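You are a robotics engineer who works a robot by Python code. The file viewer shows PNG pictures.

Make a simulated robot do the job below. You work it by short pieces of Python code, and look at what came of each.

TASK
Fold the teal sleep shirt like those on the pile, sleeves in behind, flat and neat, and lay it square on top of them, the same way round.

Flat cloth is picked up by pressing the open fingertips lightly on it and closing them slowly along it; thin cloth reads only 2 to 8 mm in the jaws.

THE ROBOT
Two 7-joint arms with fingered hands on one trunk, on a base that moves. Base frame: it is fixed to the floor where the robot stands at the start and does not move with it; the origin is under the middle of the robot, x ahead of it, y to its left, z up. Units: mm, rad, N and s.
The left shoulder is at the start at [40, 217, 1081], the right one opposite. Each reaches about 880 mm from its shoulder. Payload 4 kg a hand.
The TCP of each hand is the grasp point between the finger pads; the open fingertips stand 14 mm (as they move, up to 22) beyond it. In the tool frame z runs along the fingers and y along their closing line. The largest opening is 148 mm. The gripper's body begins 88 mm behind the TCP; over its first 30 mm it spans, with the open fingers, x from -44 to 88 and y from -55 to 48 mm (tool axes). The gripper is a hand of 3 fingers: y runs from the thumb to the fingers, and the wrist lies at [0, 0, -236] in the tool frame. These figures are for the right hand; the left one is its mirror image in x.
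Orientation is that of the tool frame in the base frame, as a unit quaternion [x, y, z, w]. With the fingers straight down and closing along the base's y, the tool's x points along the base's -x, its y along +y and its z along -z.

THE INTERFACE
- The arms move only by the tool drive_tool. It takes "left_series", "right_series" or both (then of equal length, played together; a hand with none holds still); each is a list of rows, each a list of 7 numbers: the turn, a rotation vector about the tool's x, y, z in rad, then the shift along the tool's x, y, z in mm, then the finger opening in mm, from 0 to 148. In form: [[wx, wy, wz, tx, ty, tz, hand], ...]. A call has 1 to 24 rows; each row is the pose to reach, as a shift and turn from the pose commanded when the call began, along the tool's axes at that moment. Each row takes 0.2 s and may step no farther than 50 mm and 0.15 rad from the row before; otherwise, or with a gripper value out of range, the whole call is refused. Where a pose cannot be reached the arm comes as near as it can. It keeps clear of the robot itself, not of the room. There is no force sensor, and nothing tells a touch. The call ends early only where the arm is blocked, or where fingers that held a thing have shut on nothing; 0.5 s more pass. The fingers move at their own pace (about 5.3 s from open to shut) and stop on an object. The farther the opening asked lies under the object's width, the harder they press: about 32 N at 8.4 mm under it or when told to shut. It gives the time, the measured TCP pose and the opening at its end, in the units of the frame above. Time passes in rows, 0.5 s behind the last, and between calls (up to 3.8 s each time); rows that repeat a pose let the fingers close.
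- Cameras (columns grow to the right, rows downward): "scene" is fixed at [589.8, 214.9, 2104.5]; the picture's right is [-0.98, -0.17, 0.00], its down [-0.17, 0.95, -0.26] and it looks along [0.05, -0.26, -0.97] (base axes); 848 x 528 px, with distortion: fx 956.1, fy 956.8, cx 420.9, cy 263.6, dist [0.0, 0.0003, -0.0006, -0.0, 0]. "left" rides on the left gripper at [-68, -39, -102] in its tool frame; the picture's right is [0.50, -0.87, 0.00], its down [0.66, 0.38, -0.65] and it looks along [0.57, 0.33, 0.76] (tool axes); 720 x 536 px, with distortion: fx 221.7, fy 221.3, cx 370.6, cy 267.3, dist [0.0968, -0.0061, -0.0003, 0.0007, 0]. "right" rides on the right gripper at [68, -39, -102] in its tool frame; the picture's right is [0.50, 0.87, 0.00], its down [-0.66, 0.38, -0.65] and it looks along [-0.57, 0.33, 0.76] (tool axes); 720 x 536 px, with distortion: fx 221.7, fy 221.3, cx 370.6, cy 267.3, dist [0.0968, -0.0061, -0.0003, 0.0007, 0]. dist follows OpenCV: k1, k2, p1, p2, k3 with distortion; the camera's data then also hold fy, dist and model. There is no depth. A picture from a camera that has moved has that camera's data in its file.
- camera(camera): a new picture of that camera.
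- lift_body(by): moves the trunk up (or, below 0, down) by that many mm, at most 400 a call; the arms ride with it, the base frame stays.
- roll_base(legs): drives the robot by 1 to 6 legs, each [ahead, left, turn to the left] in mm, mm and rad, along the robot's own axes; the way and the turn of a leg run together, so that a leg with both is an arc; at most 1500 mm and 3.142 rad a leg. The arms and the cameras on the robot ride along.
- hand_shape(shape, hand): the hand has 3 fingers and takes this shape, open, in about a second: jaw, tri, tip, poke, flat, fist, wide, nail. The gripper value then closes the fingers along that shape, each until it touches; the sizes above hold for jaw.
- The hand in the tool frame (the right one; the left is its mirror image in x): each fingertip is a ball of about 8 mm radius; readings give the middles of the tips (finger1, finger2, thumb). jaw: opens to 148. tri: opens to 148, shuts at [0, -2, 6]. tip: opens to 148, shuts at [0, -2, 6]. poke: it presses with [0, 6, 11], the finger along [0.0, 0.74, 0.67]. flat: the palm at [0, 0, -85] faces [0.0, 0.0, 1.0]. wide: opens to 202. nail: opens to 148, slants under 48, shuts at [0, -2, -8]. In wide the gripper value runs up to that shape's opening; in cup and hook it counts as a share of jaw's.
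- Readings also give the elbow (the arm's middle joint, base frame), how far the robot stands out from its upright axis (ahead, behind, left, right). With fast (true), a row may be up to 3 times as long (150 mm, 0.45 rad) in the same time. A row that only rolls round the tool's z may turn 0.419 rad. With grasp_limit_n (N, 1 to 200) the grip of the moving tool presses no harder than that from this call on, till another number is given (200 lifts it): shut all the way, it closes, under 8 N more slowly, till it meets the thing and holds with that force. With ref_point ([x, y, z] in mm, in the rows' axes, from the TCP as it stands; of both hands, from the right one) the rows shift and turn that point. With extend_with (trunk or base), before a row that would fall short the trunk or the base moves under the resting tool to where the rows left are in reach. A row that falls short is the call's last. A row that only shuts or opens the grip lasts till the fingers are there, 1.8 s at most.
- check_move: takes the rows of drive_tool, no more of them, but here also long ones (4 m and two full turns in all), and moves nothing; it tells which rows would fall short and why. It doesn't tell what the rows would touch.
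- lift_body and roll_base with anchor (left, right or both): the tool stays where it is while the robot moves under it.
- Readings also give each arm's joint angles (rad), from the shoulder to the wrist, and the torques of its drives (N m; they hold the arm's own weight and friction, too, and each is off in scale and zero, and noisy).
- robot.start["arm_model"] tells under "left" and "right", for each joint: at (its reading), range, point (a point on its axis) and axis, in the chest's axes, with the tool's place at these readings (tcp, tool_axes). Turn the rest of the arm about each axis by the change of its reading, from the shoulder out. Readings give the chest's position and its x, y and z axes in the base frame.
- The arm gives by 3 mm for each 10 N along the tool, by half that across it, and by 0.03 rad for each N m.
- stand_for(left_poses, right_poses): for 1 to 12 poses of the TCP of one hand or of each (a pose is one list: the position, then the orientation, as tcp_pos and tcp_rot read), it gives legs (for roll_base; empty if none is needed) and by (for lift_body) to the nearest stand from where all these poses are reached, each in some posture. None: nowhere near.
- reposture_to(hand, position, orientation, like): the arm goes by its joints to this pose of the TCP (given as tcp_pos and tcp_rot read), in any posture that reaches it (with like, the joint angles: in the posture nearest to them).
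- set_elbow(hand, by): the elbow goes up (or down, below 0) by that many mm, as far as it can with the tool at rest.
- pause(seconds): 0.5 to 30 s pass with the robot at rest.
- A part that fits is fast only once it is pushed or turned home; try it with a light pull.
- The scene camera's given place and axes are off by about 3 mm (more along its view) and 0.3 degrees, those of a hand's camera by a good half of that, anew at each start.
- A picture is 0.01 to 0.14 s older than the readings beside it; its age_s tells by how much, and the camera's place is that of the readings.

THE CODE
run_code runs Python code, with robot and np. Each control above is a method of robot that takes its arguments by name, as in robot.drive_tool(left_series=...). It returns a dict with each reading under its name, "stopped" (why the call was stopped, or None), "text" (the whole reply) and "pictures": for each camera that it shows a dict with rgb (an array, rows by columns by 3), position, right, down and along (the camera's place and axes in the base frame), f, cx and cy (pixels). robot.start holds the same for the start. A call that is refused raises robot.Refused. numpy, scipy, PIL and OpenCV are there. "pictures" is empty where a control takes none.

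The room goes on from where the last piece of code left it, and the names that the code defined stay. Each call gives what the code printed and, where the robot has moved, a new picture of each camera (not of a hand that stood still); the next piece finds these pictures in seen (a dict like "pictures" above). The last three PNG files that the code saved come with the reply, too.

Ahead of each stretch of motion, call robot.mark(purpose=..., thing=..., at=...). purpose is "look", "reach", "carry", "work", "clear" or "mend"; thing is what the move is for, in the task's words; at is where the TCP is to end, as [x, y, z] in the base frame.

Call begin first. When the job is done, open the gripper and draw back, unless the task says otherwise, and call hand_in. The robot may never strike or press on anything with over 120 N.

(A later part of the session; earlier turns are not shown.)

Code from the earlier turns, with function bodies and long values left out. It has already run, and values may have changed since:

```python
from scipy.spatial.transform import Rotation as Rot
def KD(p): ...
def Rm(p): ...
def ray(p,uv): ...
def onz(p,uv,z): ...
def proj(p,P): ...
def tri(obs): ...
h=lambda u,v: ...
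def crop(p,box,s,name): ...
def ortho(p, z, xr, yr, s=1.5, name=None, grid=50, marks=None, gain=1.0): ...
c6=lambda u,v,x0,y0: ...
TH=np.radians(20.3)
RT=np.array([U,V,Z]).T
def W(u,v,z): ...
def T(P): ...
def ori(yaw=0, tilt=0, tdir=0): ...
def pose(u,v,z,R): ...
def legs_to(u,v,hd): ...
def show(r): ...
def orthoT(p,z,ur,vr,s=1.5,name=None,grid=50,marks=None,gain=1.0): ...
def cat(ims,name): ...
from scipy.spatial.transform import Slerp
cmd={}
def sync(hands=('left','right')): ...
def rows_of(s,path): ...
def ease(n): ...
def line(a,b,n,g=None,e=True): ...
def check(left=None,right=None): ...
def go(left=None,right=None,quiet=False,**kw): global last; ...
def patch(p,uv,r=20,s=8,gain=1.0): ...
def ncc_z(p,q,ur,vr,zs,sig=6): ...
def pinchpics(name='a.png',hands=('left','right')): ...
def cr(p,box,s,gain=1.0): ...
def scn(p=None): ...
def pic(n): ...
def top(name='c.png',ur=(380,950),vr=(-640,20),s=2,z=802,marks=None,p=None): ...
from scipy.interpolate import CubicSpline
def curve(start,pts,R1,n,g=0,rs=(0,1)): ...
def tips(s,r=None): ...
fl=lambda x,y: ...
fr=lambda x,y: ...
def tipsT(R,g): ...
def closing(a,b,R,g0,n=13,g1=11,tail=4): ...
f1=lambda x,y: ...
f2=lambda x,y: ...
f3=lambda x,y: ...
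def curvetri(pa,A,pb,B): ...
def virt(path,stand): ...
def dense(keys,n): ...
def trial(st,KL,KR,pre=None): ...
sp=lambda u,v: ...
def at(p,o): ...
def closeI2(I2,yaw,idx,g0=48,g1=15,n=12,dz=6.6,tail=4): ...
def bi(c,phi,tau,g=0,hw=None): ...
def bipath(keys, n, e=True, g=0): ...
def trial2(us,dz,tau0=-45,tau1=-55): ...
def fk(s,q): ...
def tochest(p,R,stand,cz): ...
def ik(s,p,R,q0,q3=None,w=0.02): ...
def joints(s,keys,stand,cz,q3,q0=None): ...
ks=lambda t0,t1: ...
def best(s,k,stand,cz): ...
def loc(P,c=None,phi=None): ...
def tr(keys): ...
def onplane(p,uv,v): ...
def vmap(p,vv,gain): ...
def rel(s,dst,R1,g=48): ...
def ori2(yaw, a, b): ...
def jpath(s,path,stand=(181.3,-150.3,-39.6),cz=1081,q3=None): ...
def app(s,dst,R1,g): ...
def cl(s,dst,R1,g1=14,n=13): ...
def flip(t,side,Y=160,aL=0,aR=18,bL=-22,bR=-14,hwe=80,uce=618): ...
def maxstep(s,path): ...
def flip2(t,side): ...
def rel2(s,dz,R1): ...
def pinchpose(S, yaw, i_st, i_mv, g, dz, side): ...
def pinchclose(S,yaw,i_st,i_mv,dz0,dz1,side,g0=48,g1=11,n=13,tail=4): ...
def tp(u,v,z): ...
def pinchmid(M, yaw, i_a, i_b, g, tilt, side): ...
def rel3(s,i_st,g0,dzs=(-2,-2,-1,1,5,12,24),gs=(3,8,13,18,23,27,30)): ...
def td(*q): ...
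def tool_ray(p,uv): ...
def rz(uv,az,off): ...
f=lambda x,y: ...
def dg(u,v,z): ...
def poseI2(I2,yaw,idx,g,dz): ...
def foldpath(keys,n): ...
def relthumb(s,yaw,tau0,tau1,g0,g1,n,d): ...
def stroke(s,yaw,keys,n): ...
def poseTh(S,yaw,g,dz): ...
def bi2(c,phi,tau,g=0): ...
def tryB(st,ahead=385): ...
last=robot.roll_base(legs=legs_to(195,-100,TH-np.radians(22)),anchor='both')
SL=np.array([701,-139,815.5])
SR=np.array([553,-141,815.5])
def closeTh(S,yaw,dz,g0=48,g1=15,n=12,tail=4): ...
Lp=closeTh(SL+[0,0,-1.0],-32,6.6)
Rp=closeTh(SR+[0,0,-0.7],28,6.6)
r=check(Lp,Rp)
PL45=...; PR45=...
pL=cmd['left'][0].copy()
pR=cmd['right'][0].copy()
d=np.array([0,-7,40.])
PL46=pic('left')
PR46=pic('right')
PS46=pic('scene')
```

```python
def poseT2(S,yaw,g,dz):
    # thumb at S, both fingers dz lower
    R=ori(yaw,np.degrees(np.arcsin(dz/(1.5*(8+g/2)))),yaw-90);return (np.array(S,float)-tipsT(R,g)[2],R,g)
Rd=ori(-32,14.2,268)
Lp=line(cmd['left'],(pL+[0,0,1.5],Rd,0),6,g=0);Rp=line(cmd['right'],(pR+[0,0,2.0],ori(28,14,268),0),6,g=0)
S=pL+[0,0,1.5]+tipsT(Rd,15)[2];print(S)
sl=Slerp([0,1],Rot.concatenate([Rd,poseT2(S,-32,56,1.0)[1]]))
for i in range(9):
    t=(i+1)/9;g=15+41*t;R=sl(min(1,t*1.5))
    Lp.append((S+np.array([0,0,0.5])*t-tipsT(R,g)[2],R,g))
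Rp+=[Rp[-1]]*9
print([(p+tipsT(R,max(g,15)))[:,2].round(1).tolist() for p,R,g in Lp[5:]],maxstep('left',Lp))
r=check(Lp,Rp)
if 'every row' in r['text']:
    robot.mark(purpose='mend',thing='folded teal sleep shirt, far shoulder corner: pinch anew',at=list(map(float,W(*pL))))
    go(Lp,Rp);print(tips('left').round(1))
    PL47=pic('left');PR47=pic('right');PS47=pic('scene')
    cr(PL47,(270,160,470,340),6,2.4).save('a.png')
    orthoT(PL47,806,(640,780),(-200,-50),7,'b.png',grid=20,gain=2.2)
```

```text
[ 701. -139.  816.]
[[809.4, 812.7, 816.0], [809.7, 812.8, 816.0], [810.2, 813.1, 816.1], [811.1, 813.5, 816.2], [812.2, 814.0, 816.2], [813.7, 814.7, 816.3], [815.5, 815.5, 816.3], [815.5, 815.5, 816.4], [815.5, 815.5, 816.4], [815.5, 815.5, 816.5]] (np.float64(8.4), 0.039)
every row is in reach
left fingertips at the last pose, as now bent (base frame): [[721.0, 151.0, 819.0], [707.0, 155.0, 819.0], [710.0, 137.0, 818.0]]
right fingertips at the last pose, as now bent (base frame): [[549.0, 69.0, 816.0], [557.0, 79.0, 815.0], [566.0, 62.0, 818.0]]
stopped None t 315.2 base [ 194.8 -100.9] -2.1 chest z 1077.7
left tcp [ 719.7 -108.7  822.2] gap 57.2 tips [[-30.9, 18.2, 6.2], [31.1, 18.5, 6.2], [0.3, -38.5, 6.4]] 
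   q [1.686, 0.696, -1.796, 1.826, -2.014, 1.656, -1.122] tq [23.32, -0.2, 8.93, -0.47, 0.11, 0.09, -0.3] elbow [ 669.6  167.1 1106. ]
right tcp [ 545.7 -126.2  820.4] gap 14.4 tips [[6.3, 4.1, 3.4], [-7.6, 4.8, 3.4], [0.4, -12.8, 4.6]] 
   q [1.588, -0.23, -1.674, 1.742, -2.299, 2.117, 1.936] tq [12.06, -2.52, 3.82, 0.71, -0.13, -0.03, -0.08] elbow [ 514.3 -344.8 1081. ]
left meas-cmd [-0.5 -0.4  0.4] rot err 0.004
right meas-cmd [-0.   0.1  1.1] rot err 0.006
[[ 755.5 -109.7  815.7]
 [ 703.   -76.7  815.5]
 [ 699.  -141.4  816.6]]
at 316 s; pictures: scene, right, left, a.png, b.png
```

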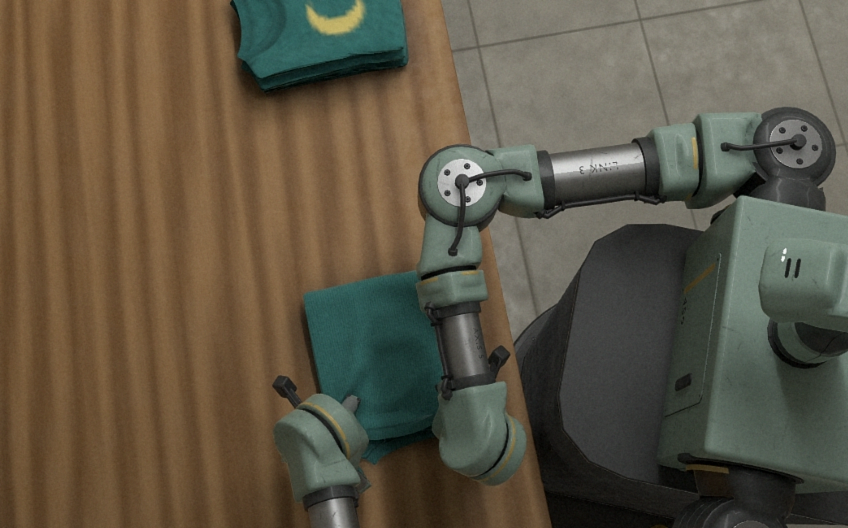

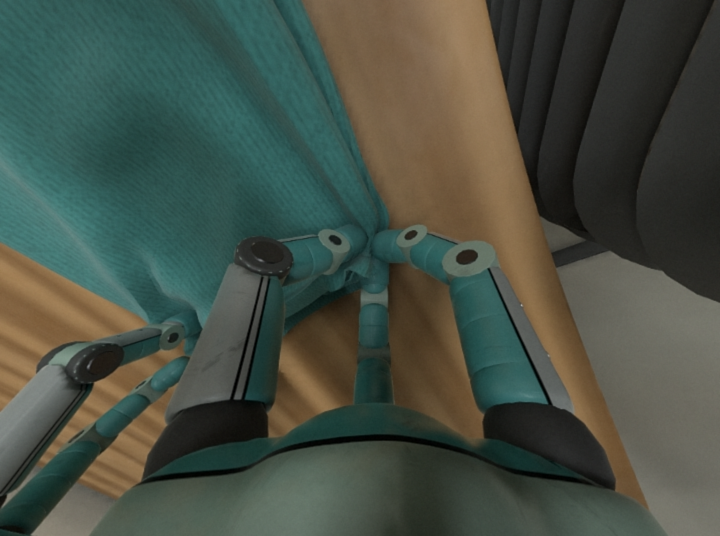

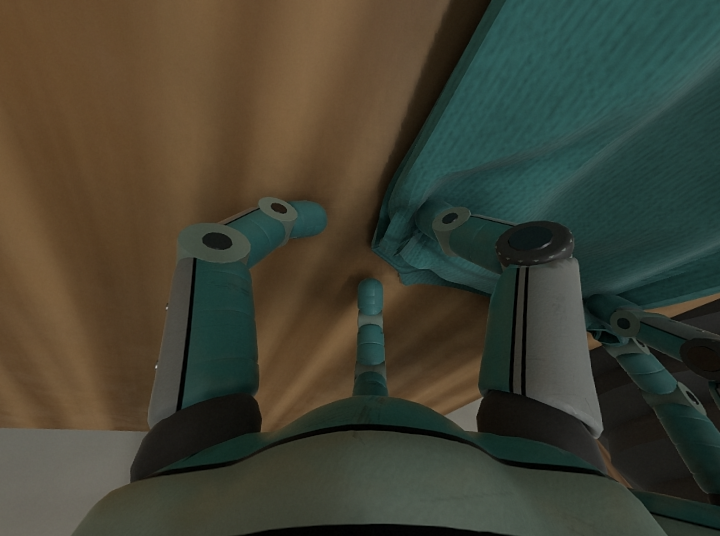

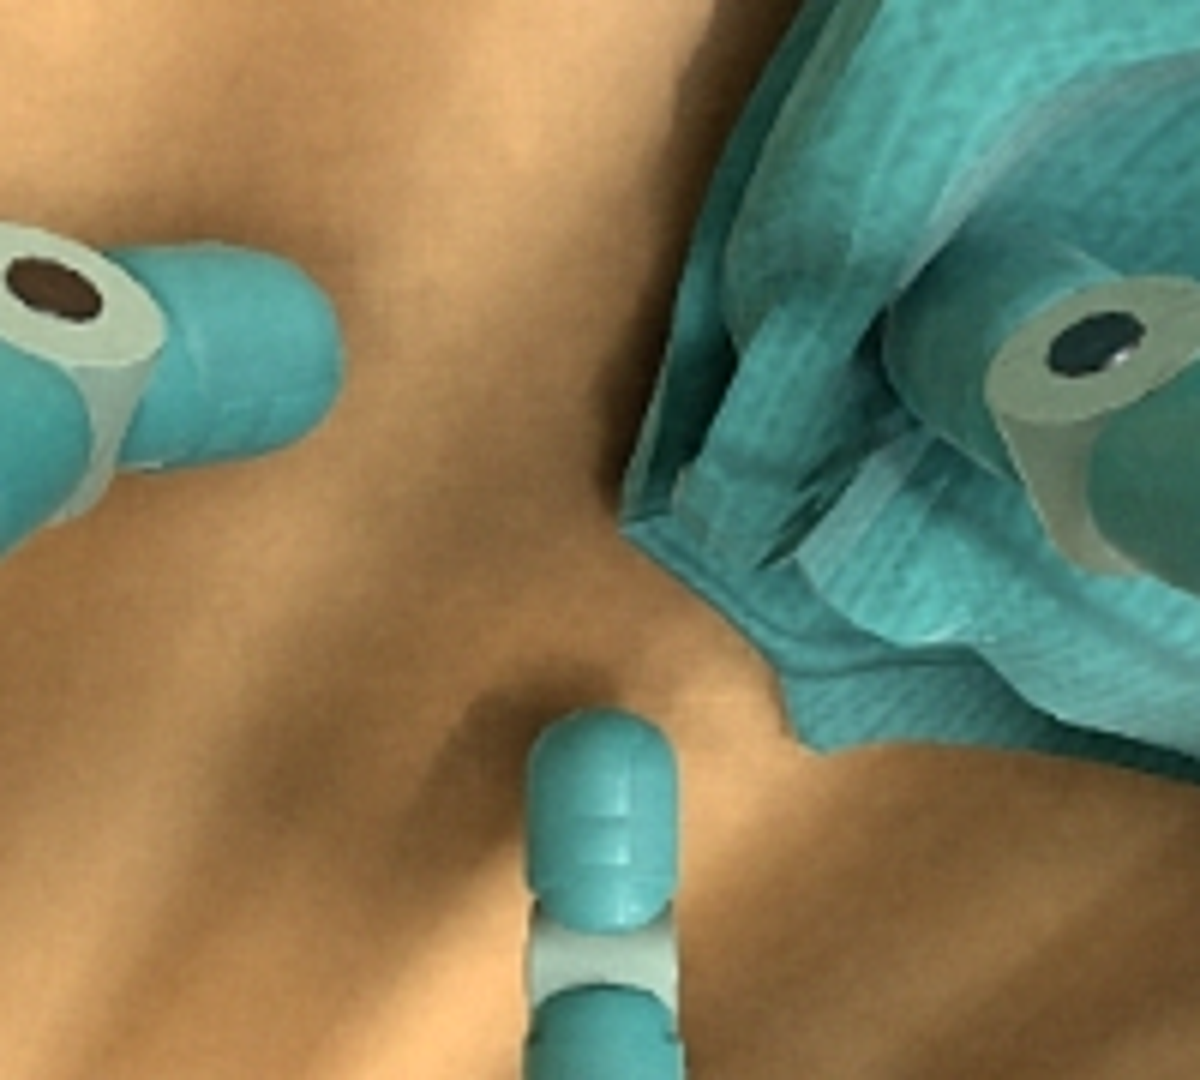

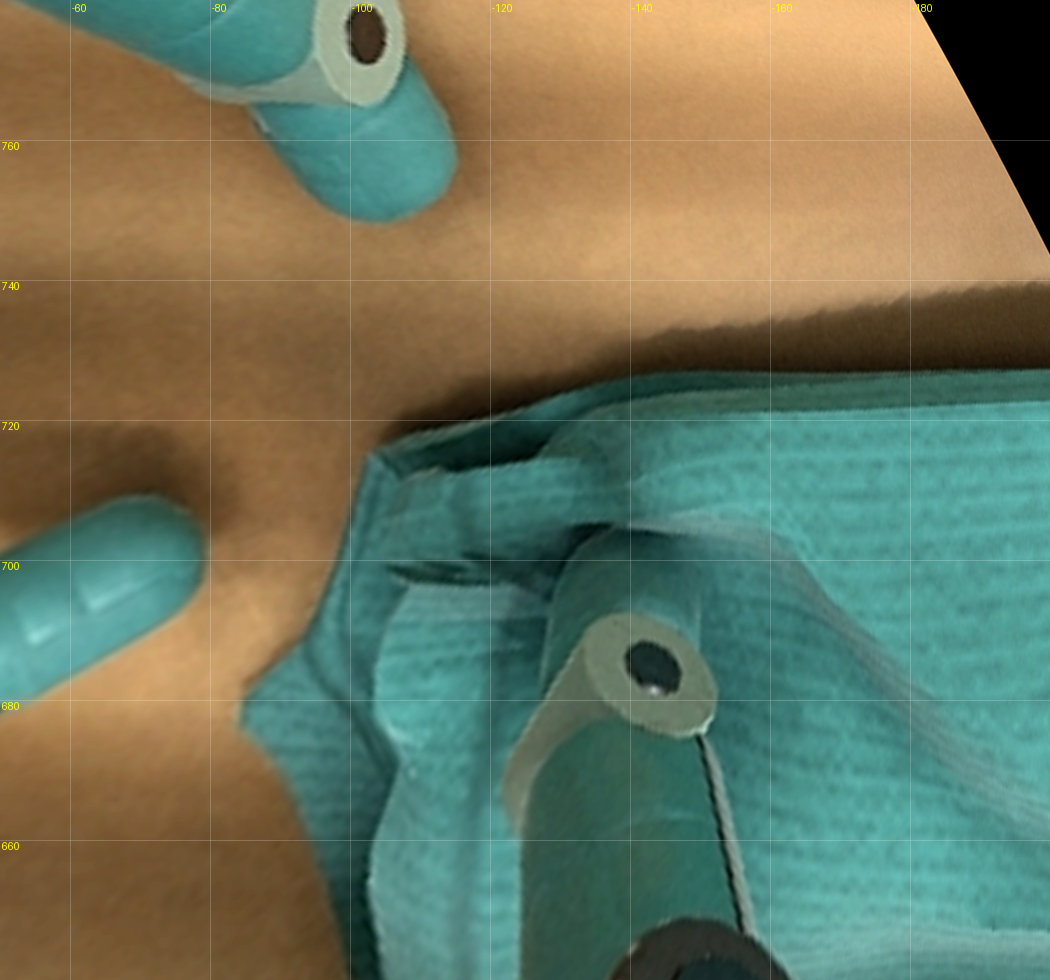

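```python
S=np.array([700.5,-140,815.2])
Lp=[poseT2(S+[0,0,0.8],-32,54,5),poseT2(S,-32,51,8.0)]+[poseT2(S,-32,g,8.0) for g in np.linspace(48,21,10)]
print(maxstep('left',Lp),(Lp[-1][0]+tipsT(Lp[-1][1],21)).round(1))
r=check(Lp)
if 'every row' in r['text']:
    go(Lp,grasp_limit_n=10);print(tips('left').round(1))
    PL48=pic('left');PR48=pic('right')
    cr(PL48,(290,180,450,330),7,2.6).save('a.png')
    orthoT(PL48,806,(640,780),(-200,-50),7,'b.png',grid=20,gain=2.4)
```

```text
(np.float64(3.7), 0.077) [[ 701.  -109.   807.2]
 [ 728.2 -126.   807.2]
 [ 700.5 -140.   815.2]]
every row is in reach
left fingertips at the last pose, as now bent (base frame): [[743.0, 140.0, 805.0], [682.0, 152.0, 805.0], [702.0, 95.0, 821.0]]
stopped None t 318.6 base [ 194.8 -100.9] -2.1 chest z 1077.8
left tcp [ 710.6 -123.   817.4] gap 16.9 tips [[-9.6, 5.0, 3.2], [8.8, 4.9, 3.6], [0.4, -13.7, 4.0]] 
   q [1.559, 0.794, -1.658, 1.789, -1.836, 1.501, -1.22] tq [20.61, -0.24, 8.14, 0.15, 0.3, -0.14, -0.27] elbow [ 660.9  201.2 1073. ]
right tcp [ 545.8 -126.1  820.4] gap 14.4 tips [[6.3, 4.1, 3.4], [-7.6, 4.8, 3.4], [0.4, -12.8, 4.6]] 
   q [1.588, -0.229, -1.674, 1.742, -2.299, 2.117, 1.936] tq [12.03, -2.52, 4.05, 0.53, -0.13, -0.06, -0.1] elbow [ 514.3 -344.8 1081. ]
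left meas-cmd [-0.2  0.5  1.8] rot err 0.004
right meas-cmd [-0.   0.2  1.1] rot err 0.006
[[ 720.8 -124.8  812.9]
 [ 705.  -115.2  812.5]
 [ 702.7 -134.9  817.5]]
at 319 s; pictures: scene, left, a.png, b.png
```

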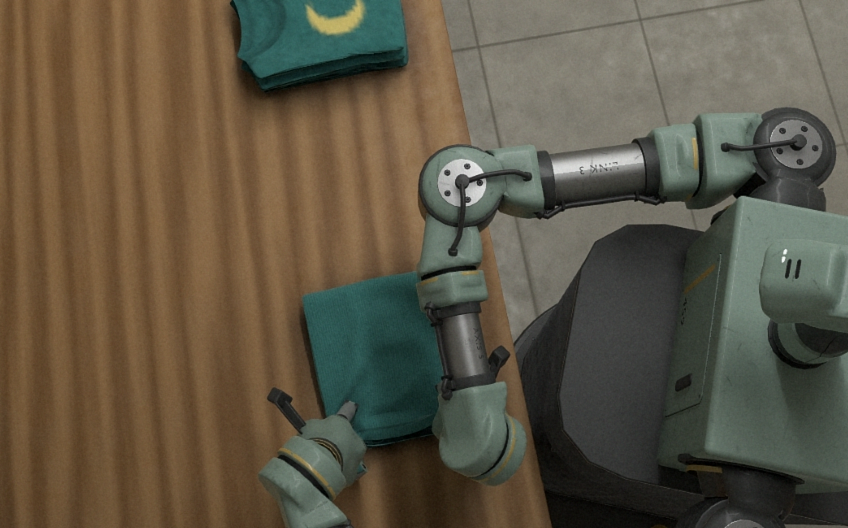

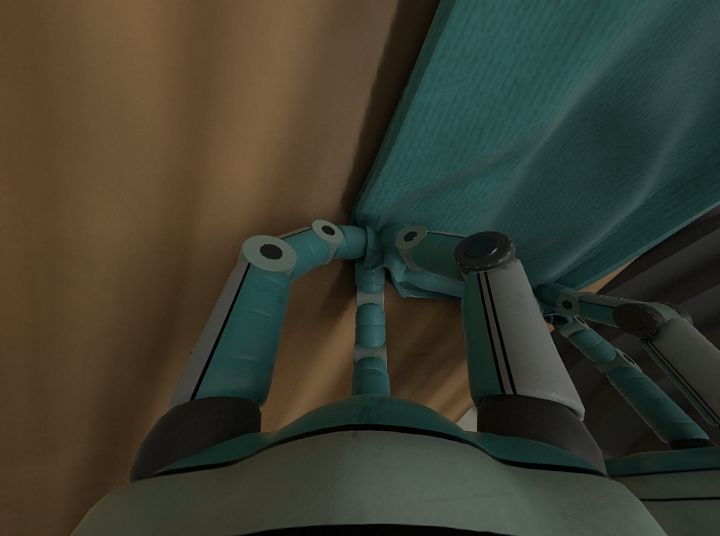

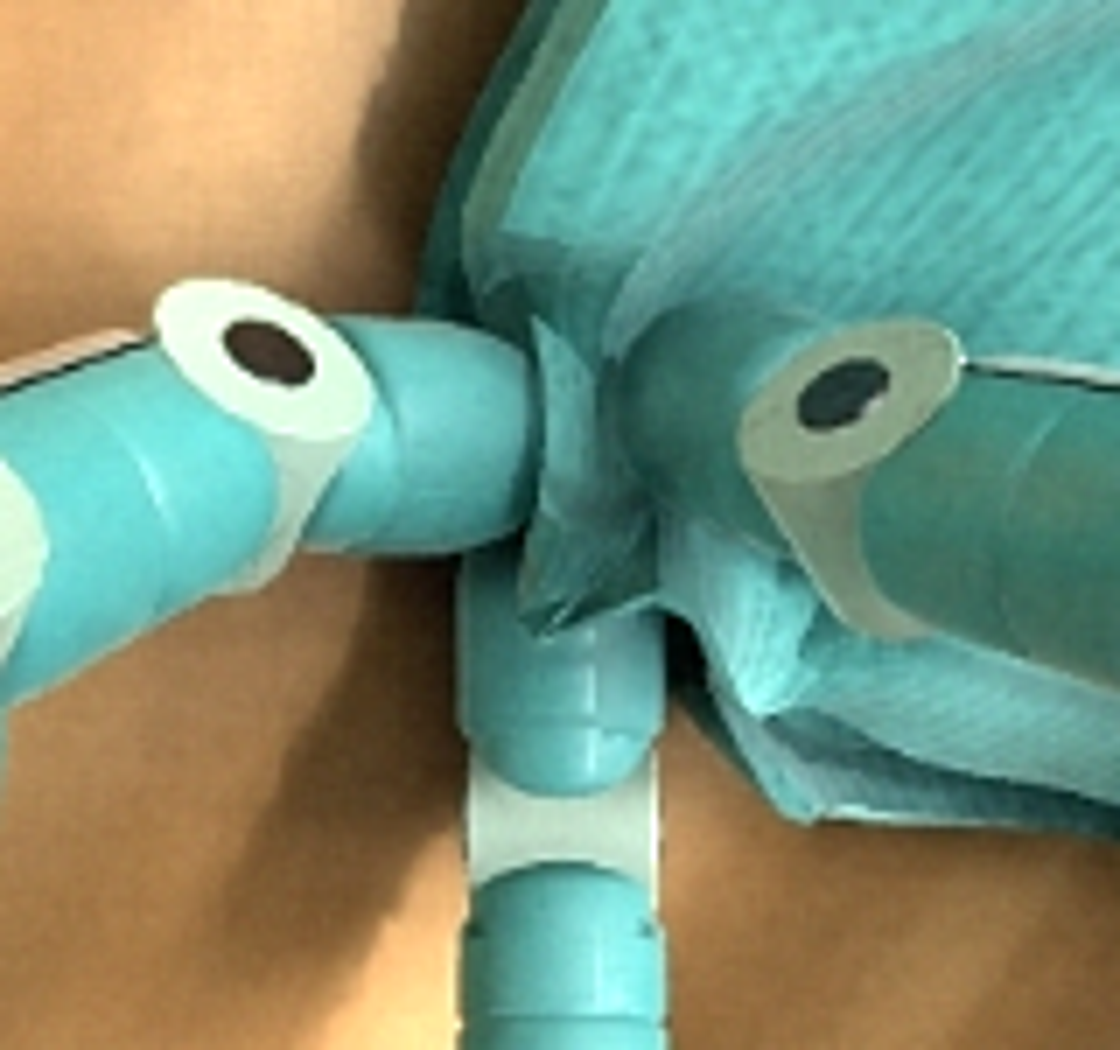

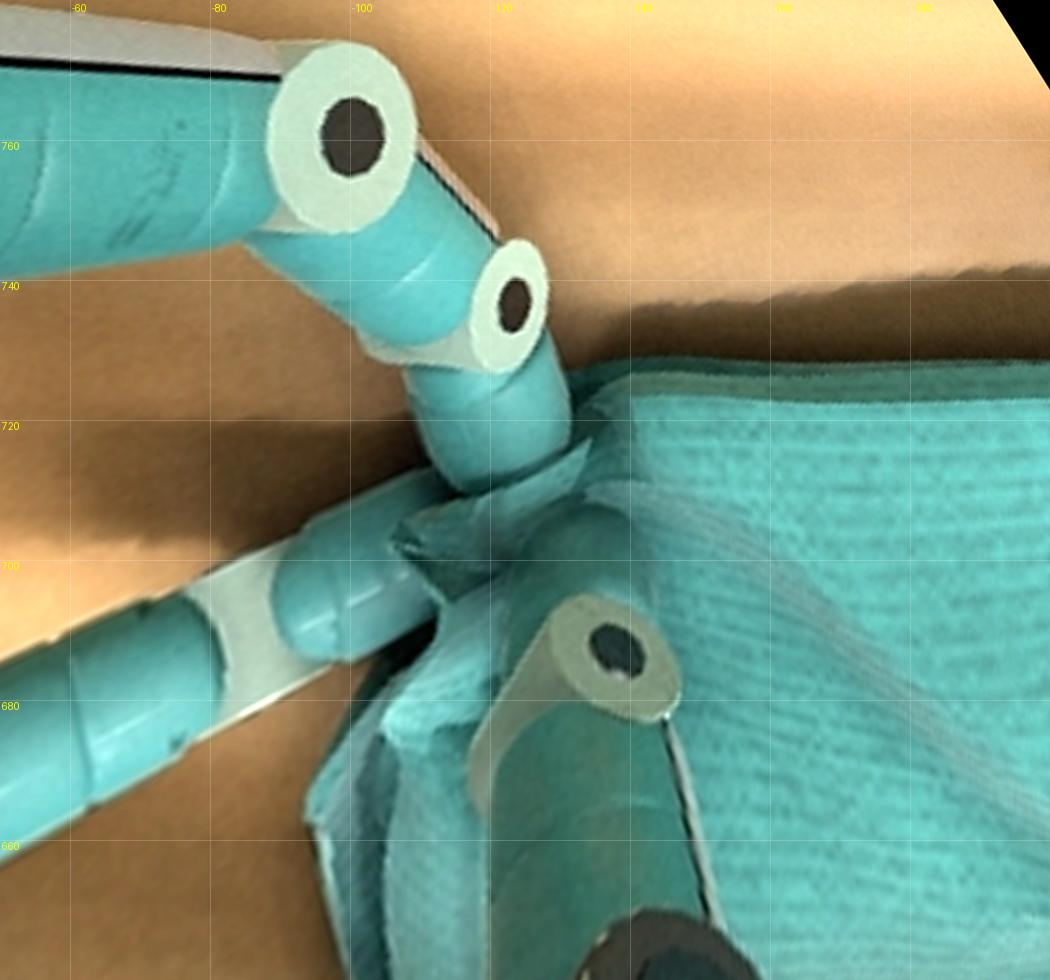

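```python
p,R,_=cmd['left']
Lp=[(p+[-0.7,-1.2,0.3],R,14),(p+[-1.2,-2,0.6],R,0),(p+[-1.2,-2,0.6],R,0),(p+[-1.2,-2,0.6],R,0)]
go(Lp,grasp_limit_n=8,quiet=True);print(last['left_finger_gap'],tips('left').round(1))
robot.mark(purpose='carry',thing='folded teal sleep shirt',at=list(map(float,W(730,-660,885))))
go(line(cmd['left'],(pL+d,ori(-32,14,255),0),6,g=0),line(cmd['right'],(pR+d,ori(28,14,268),0),6,g=0))
PL49=pic('left');PR49=pic('right');PS49=pic('scene')
top('c.png',ur=(480,780),vr=(-420,-40),s=3.6,z=815,p=PS49)
cat([cr(PL49,(280,160,470,340),4.6,2.6),cr(PR49,(260,160,450,340),4.6,1.6)],'a.png')
```

```text
13.0 [[ 718.4 -125.7  813.2]
 [ 705.3 -117.8  812.2]
 [ 703.3 -135.6  816.9]]
stopped None t 321.4 base [ 194.8 -100.9] -2.1 chest z 1078.0
left tcp [ 709.3 -131.8  856.9] gap 12.4 tips [[-6.8, 3.7, 2.8], [7.4, 5.1, 4.1], [-0.4, -11.9, 4.5]] 
   q [1.651, 0.78, -1.653, 1.866, -1.895, 1.552, -1.127] tq [24.16, -1.04, 9.77, -0.11, 0.18, -0.11, -0.27] elbow [ 662.3  196.4 1099. ]
right tcp [ 545.4 -133.3  857. ] gap 14.4 tips [[6.3, 4.1, 3.4], [-7.6, 4.8, 3.4], [0.4, -12.8, 4.6]] 
   q [1.648, -0.206, -1.609, 1.765, -2.271, 2.182, 1.894] tq [12.54, -1.98, 4.47, 0.34, -0.01, 0.01, -0.12] elbow [ 513.4 -353.  1105. ]
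left meas-cmd [ 0.1  0.  -0.1] rot err 0.003
right meas-cmd [-0.3 -0.1 -0.3] rot err 0.006
at 321 s; pictures: scene, right, left, c.png, a.png
```

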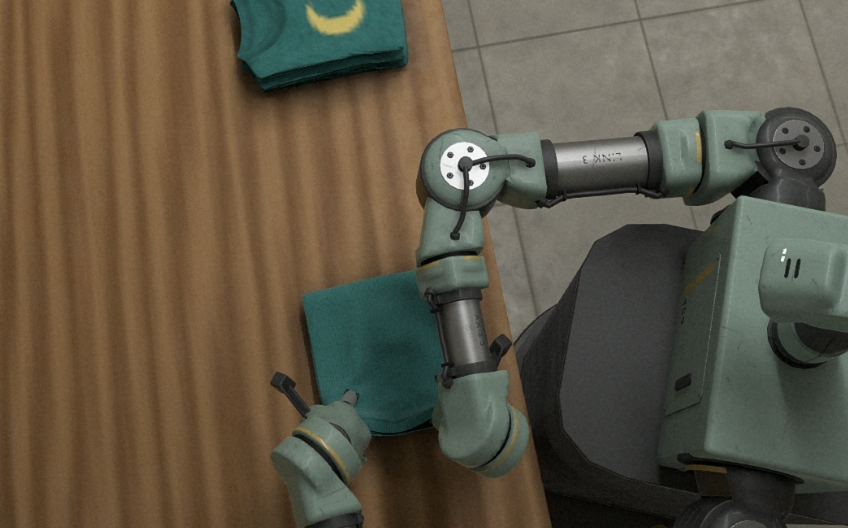

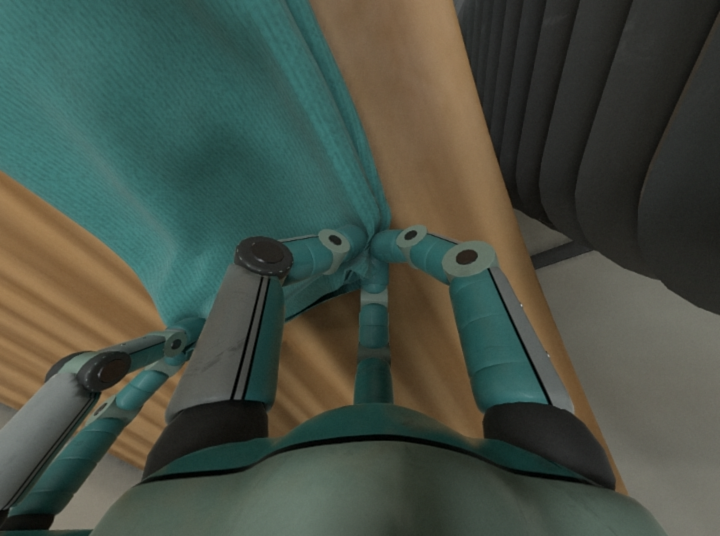

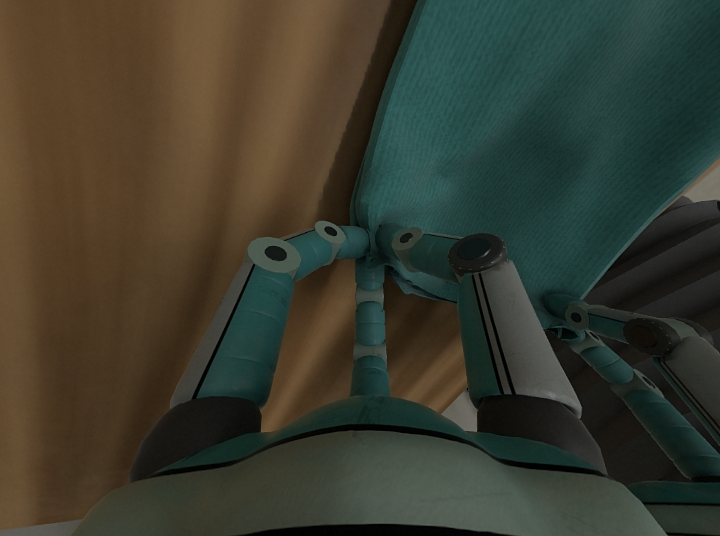

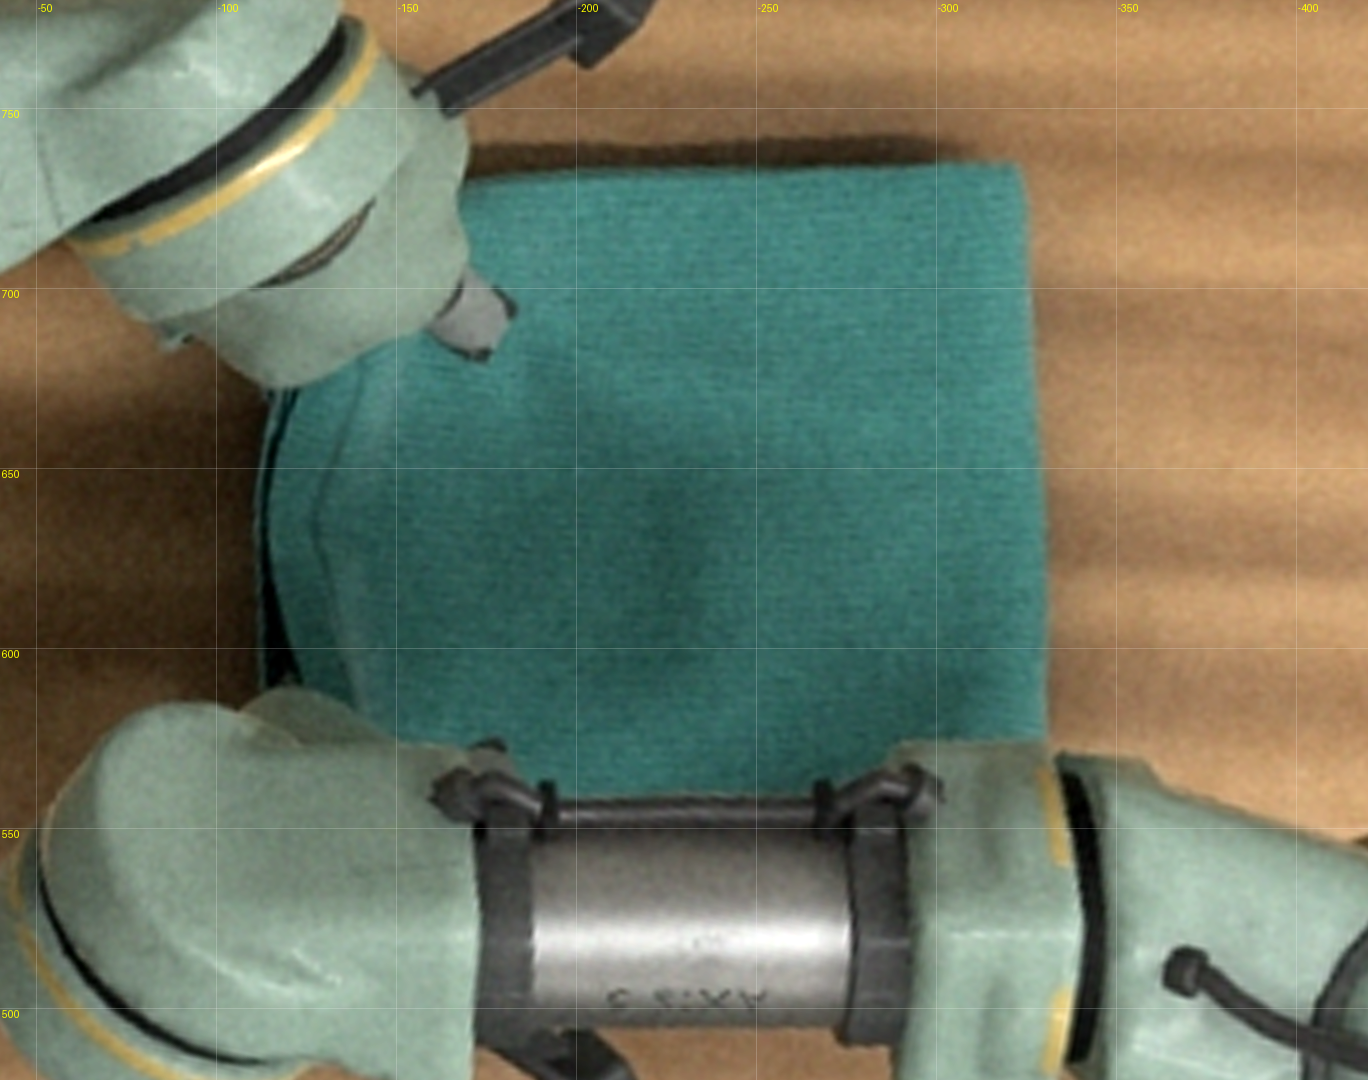

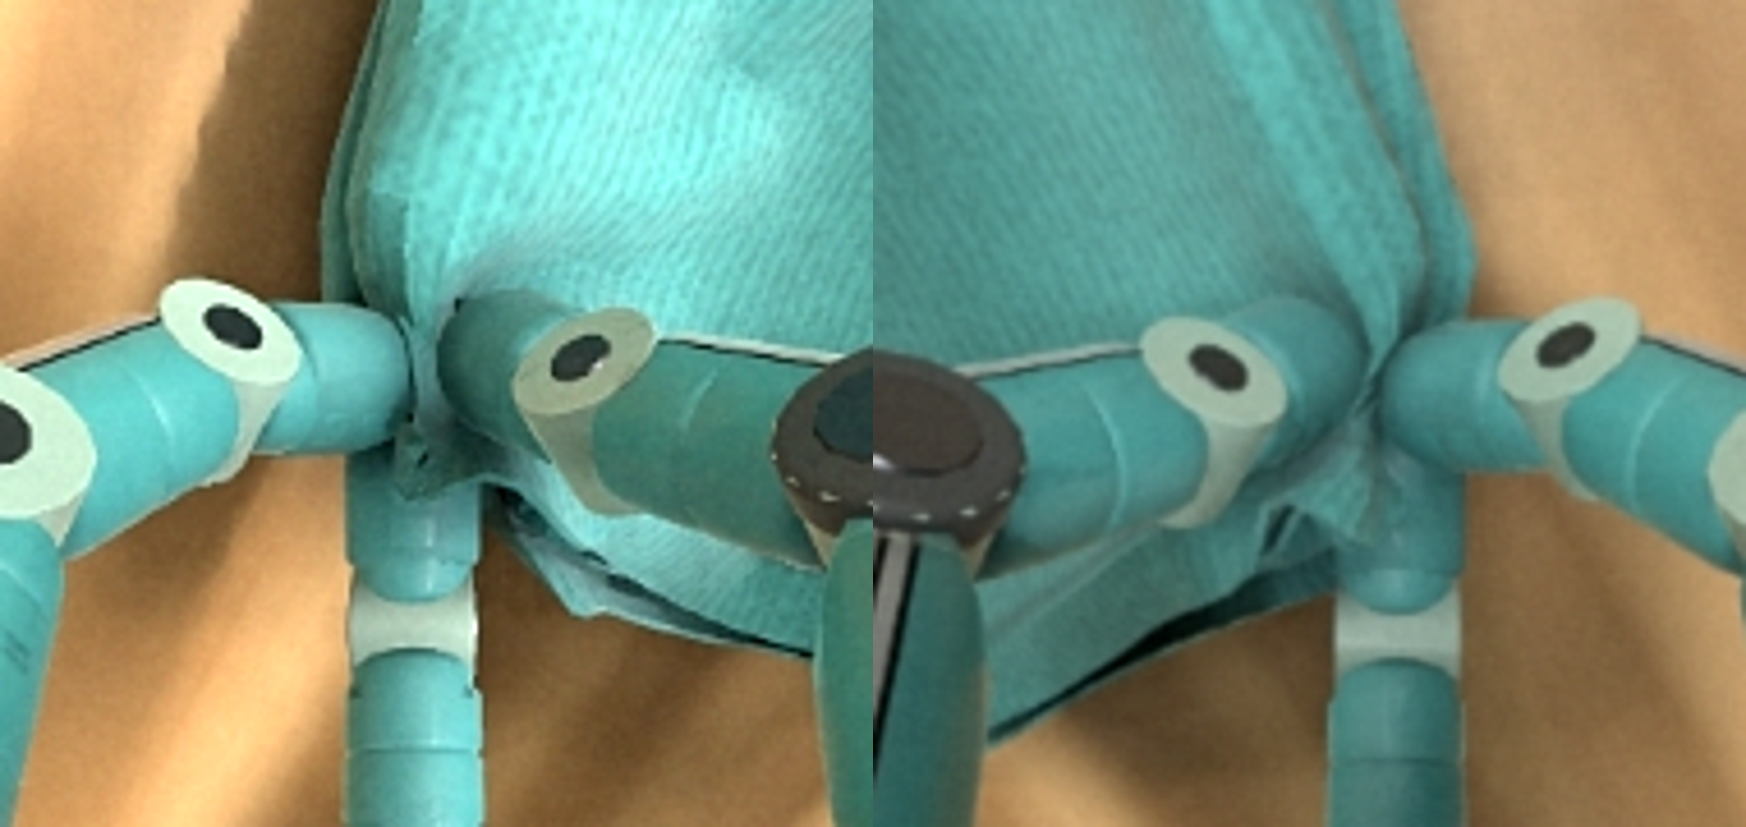

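```python
D2=(cmd['left'][0]-cmd['right'][0])/2;D2[2]=0;c0=(cmd['left'][0]+cmd['right'][0])/2;print(D2,c0)
SIDE=Rot.from_matrix(RT).inv()*ori(-32,14,255)*(Rot.from_matrix(RT).inv()*ori(-32,14,268)).inv()
def bi2(c,phi,tau,g=0,sp=0,side=0):
    d=Rot.from_euler('z',phi,degrees=True).apply(D2*(1+sp/np.linalg.norm(D2)));c=np.array(c,float)
    RL=Rot.from_matrix(RT)*Rot.from_rotvec(SIDE.as_rotvec()*side)*Rot.from_matrix(RT).inv()*ori(-32+phi,tau,268+phi)
    return (c+d,RL,g),(c-d,ori(28+phi,tau,268+phi),g)
def bipath2(keys,n,e=True):
    # rows of (u,v,z,phi,tau,side)
    K=np.array(keys,float);s=np.r_[0,np.cumsum(np.linalg.norm(np.diff(K*[1,1,1,1.5,1.5,0],axis=0),axis=1))];s/=s[-1]
    cs=CubicSpline(s,K,bc_type='natural');ts=ease(n) if e else np.arange(1,n+1)/n
    P=[bi2(k[:3],k[3],k[4],side=k[5]) for k in cs(ts)]
    return [p[0] for p in P],[p[1] for p in P]
Lp,Rp=bipath2([(*c0,0,14,1),(627.5,-158,912,0,12,.7),(627.5,-200,968,0,8,.3),(627.5,-250,1012,0,4,0)],13)
print(maxstep('left',Lp),maxstep('right',Rp))
r=check(Lp,Rp)
if 'every row' in r['text']:
    go(Lp,Rp)
    PL50=pic('left');PR50=pic('right');PS50=pic('scene')
    cat([cr(PL50,(260,0,720,400),2,2.4),cr(PR50,(0,0,460,400),2,1.5)],'a.png')
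    cr(PS50,(240,180,520,470),4,1.7).save('b.png')
```

```text
[81.7  0.7  0. ] [ 627.5 -132.5  857.2]
(np.float64(20.1), 0.022) (np.float64(20.1), 0.021)
every row is in reach
left fingertips at the last pose, as now bent (base frame): [[759.0, 15.0, 1009.0], [745.0, 18.0, 1007.0], [749.0, 0.0, 1008.0]]
right fingertips at the last pose, as now bent (base frame): [[592.0, -48.0, 1009.0], [600.0, -37.0, 1009.0], [608.0, -54.0, 1009.0]]
stopped None t 324.9 base [ 194.8 -100.9] -2.1 chest z 1078.0
left tcp [ 708.5 -249.7 1012.4] gap 12.2 tips [[-8.2, 3.9, 3.1], [7.2, 3.5, 4.2], [-0.6, -12.1, 3.3]] 
   q [1.986, 0.325, -1.689, 1.426, -1.803, 1.911, -1.265] tq [26.14, 0.19, 9.05, -1.76, 0.12, -0.1, -0.23] elbow [ 650.    42.1 1219. ]
right tcp [ 545.6 -251.2 1011.9] gap 14.4 tips [[6.3, 4.1, 3.4], [-7.6, 4.8, 3.4], [0.4, -12.8, 4.6]] 
   q [1.885, 0.215, -1.368, 1.88, -2.021, 2.243, 1.607] tq [13.16, -2.52, 4.25, -0.9, -0.16, -0.11, -0.09] elbow [ 449.1 -492.4 1197. ]
left meas-cmd [-0.8 -0.4  0.4] rot err 0.007
right meas-cmd [-0.1 -0.5 -0.1] rot err 0.006
at 325 s; pictures: scene, right, left, a.png, b.png
```

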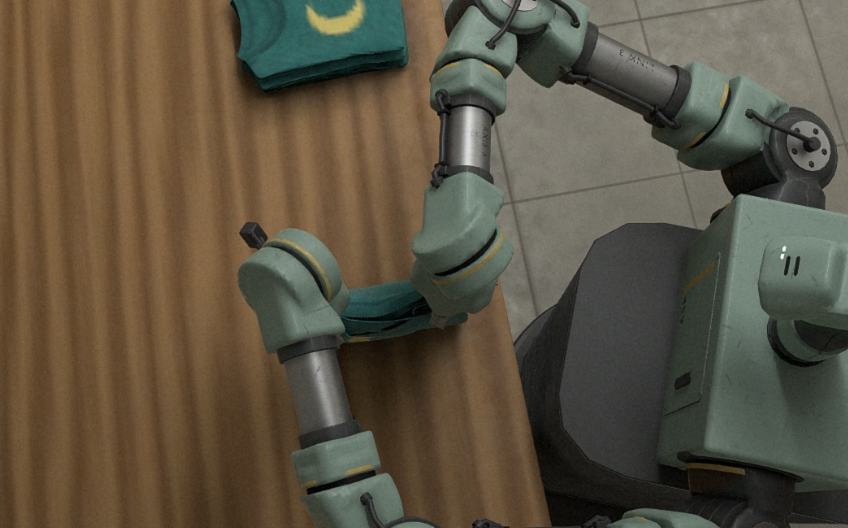

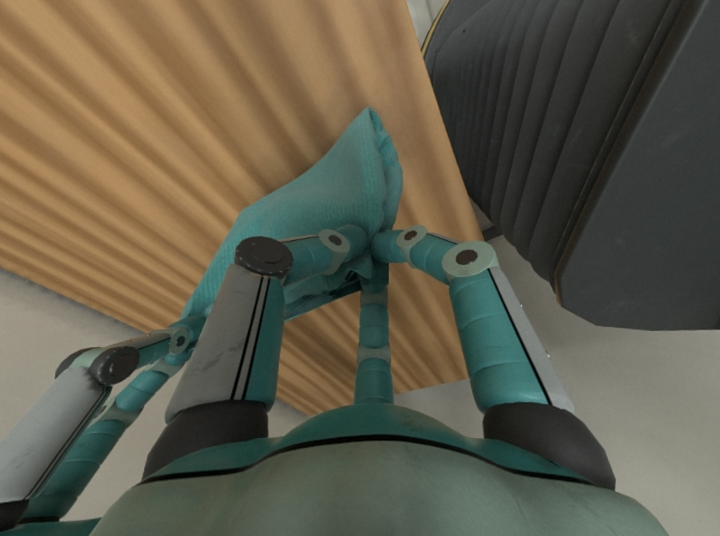

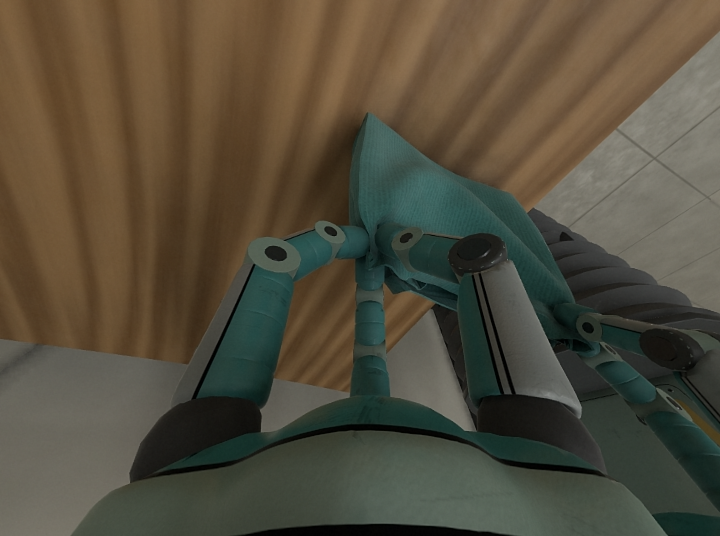

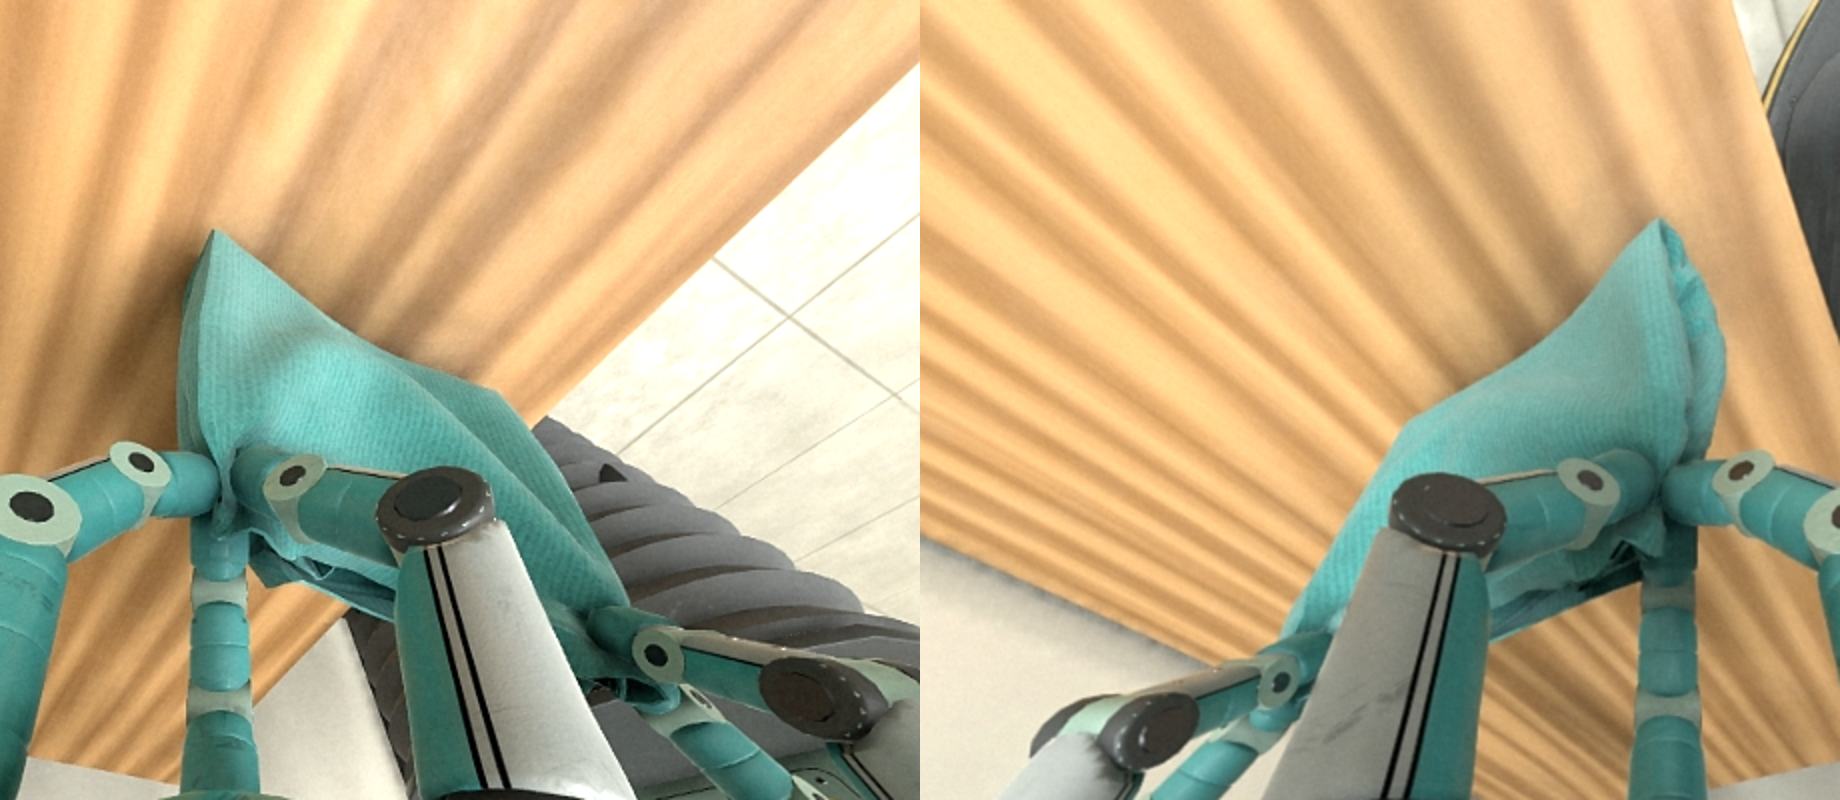

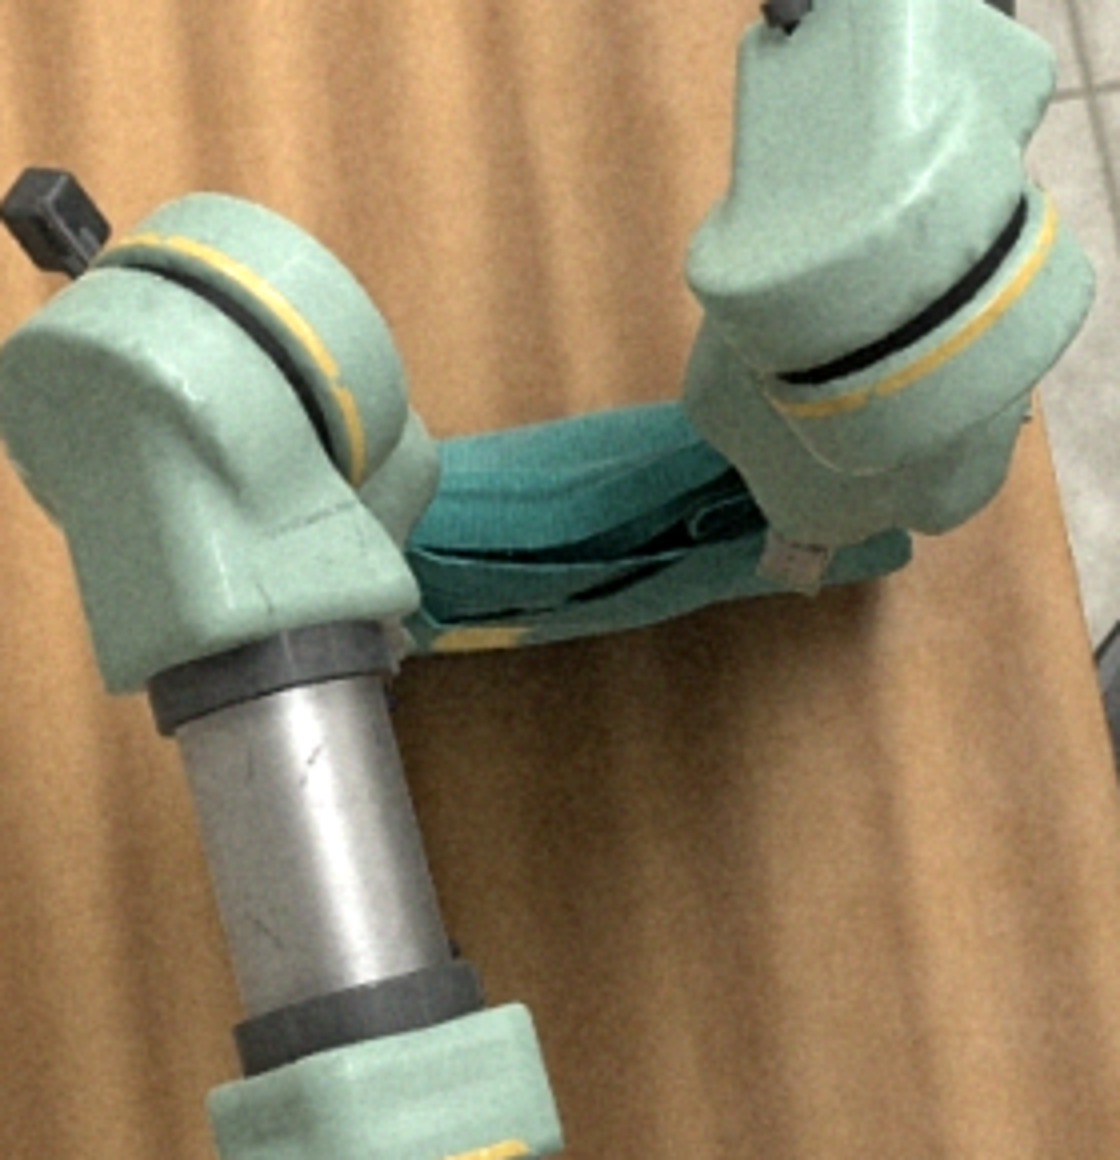

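```python
stC=(140,-741,0)
def vrel(stand,ahead,z):
    return virt([bi2((stand[0]+ahead,stand[1],z),91,0)[0],bi2((stand[0]+ahead,stand[1],z),91,0)[1]],stand)
cv=vrel(stC,368,1092);cc=(cv[0][0]+cv[1][0])/2;hd=np.degrees(last['robot x, y, heading'][2]-TH);print(cc,hd)
phic=91+hd
c1=(cmd['left'][0]+cmd['right'][0])/2
Lp,Rp=bipath2([(*c1,0,4,0),(620,-254,1052,8,2,0),(585,-250,1085,38,0,0),(*cc,phic,0,0)],18)
print(maxstep('left',Lp),maxstep('right',Rp));r=check(Lp,Rp)
lay=[(508,-745,1092,91,0,0),(516,-745,1068,91,0,0),(562,-744,1040,91,0,0),(600,-743,1010,91,0,0),(654,-742,960,91,0,0),(697,-741,910,91,0,0),(722,-740,882,91,5,0)]
l,r_=bipath2(lay,8);l+=[bi2((765,-740,890),91,30)[0]];r_+=[bi2((765,-740,890),91,30)[1]]
res=robot.check_move(left_series=rows_of('left',Lp[2::3]+virt(l,stC)),right_series=rows_of('right',Rp[2::3]+virt(r_,stC)));print(res['text'])
print(legs_to(stC[0],stC[1],TH))
```

```text
[ 535.1 -241.  1092. ] -22.362648062470964
(np.float64(16.9), 0.116) (np.float64(11.0), 0.116)
every row is in reach
left fingertips at the last pose, as now bent (base frame): [[586.0, 50.0, 1089.0], [578.0, 38.0, 1088.0], [595.0, 35.0, 1088.0]]
right fingertips at the last pose, as now bent (base frame): [[584.0, -129.0, 1089.0], [577.0, -118.0, 1089.0], [596.0, -116.0, 1088.0]]
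every row is in reach
left fingertips at the last pose, as now bent (base frame): [[845.0, 42.0, 888.0], [838.0, 30.0, 883.0], [853.0, 27.0, 892.0]]
right fingertips at the last pose, as now bent (base frame): [[842.0, -137.0, 888.0], [837.0, -126.0, 884.0], [854.0, -124.0, 893.0]]
[[70.82805746979808, -642.599027872757, 0.39030183815484887]]
at 326 s; pictures: scene
```

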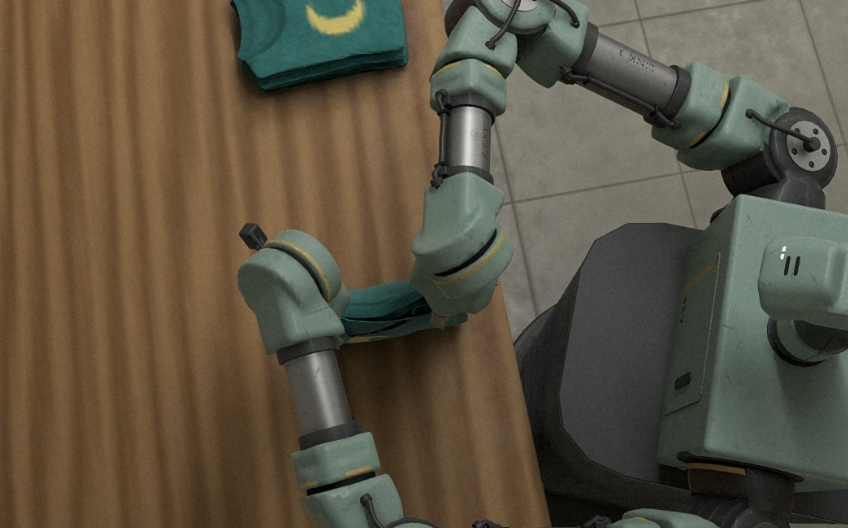

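```python
go(Lp,Rp,quiet=True)
if not last['stopped']:
    last=robot.roll_base(legs=legs_to(stC[0],stC[1],TH));show(last);sync()
    PL51=pic('left');PR51=pic('right');PS51=pic('scene')
    cat([cr(PL51,(0,0,720,400),1.3,2.0),cr(PR51,(0,0,720,400),1.3,1.4)],'a.png')
    cat([orthoT(PL51,849,(450,830),(-900,-580),2.5,grid=50,gain=2.0),orthoT(PR51,849,(450,830),(-900,-580),2.5,grid=50,gain=1.4)],'b.png')
    print(T(PL51['position']),T(PR51['position']))
```

```text
stopped None t 333.7 base [ 134.6 -747.2] 19.3 chest z 1077.7
left tcp [ 501.1 -674.9 1091.6] gap 12.1 tips [[-8.7, 2.4, 3.9], [5.9, 4.2, 4.0], [-0.6, -12.1, 3.3]] 
   q [2.154, 0.461, -1.459, 1.904, -1.695, 2.142, 0.239] tq [20.43, -0.54, 7.82, -3.15, 0.14, 0.08, -0.23] elbow [ 462.8 -400.4 1269. ]
right tcp [ 503.1 -837.7 1092.1] gap 14.2 tips [[5.0, 3.6, 2.1], [-7.6, 4.8, 3.4], [0.4, -12.8, 4.6]] 
   q [2.1, 0.45, -1.393, 1.887, -1.778, 2.229, 0.243] tq [11.91, -3.86, 3.64, -1.68, -0.15, -0.17, -0.04] elbow [  460.6 -1101.2  1256. ]
[ 570.4 -637.  1193.6] [ 568.3 -876.  1195. ]
at 334 s; pictures: scene, right, left, a.png, b.png
```

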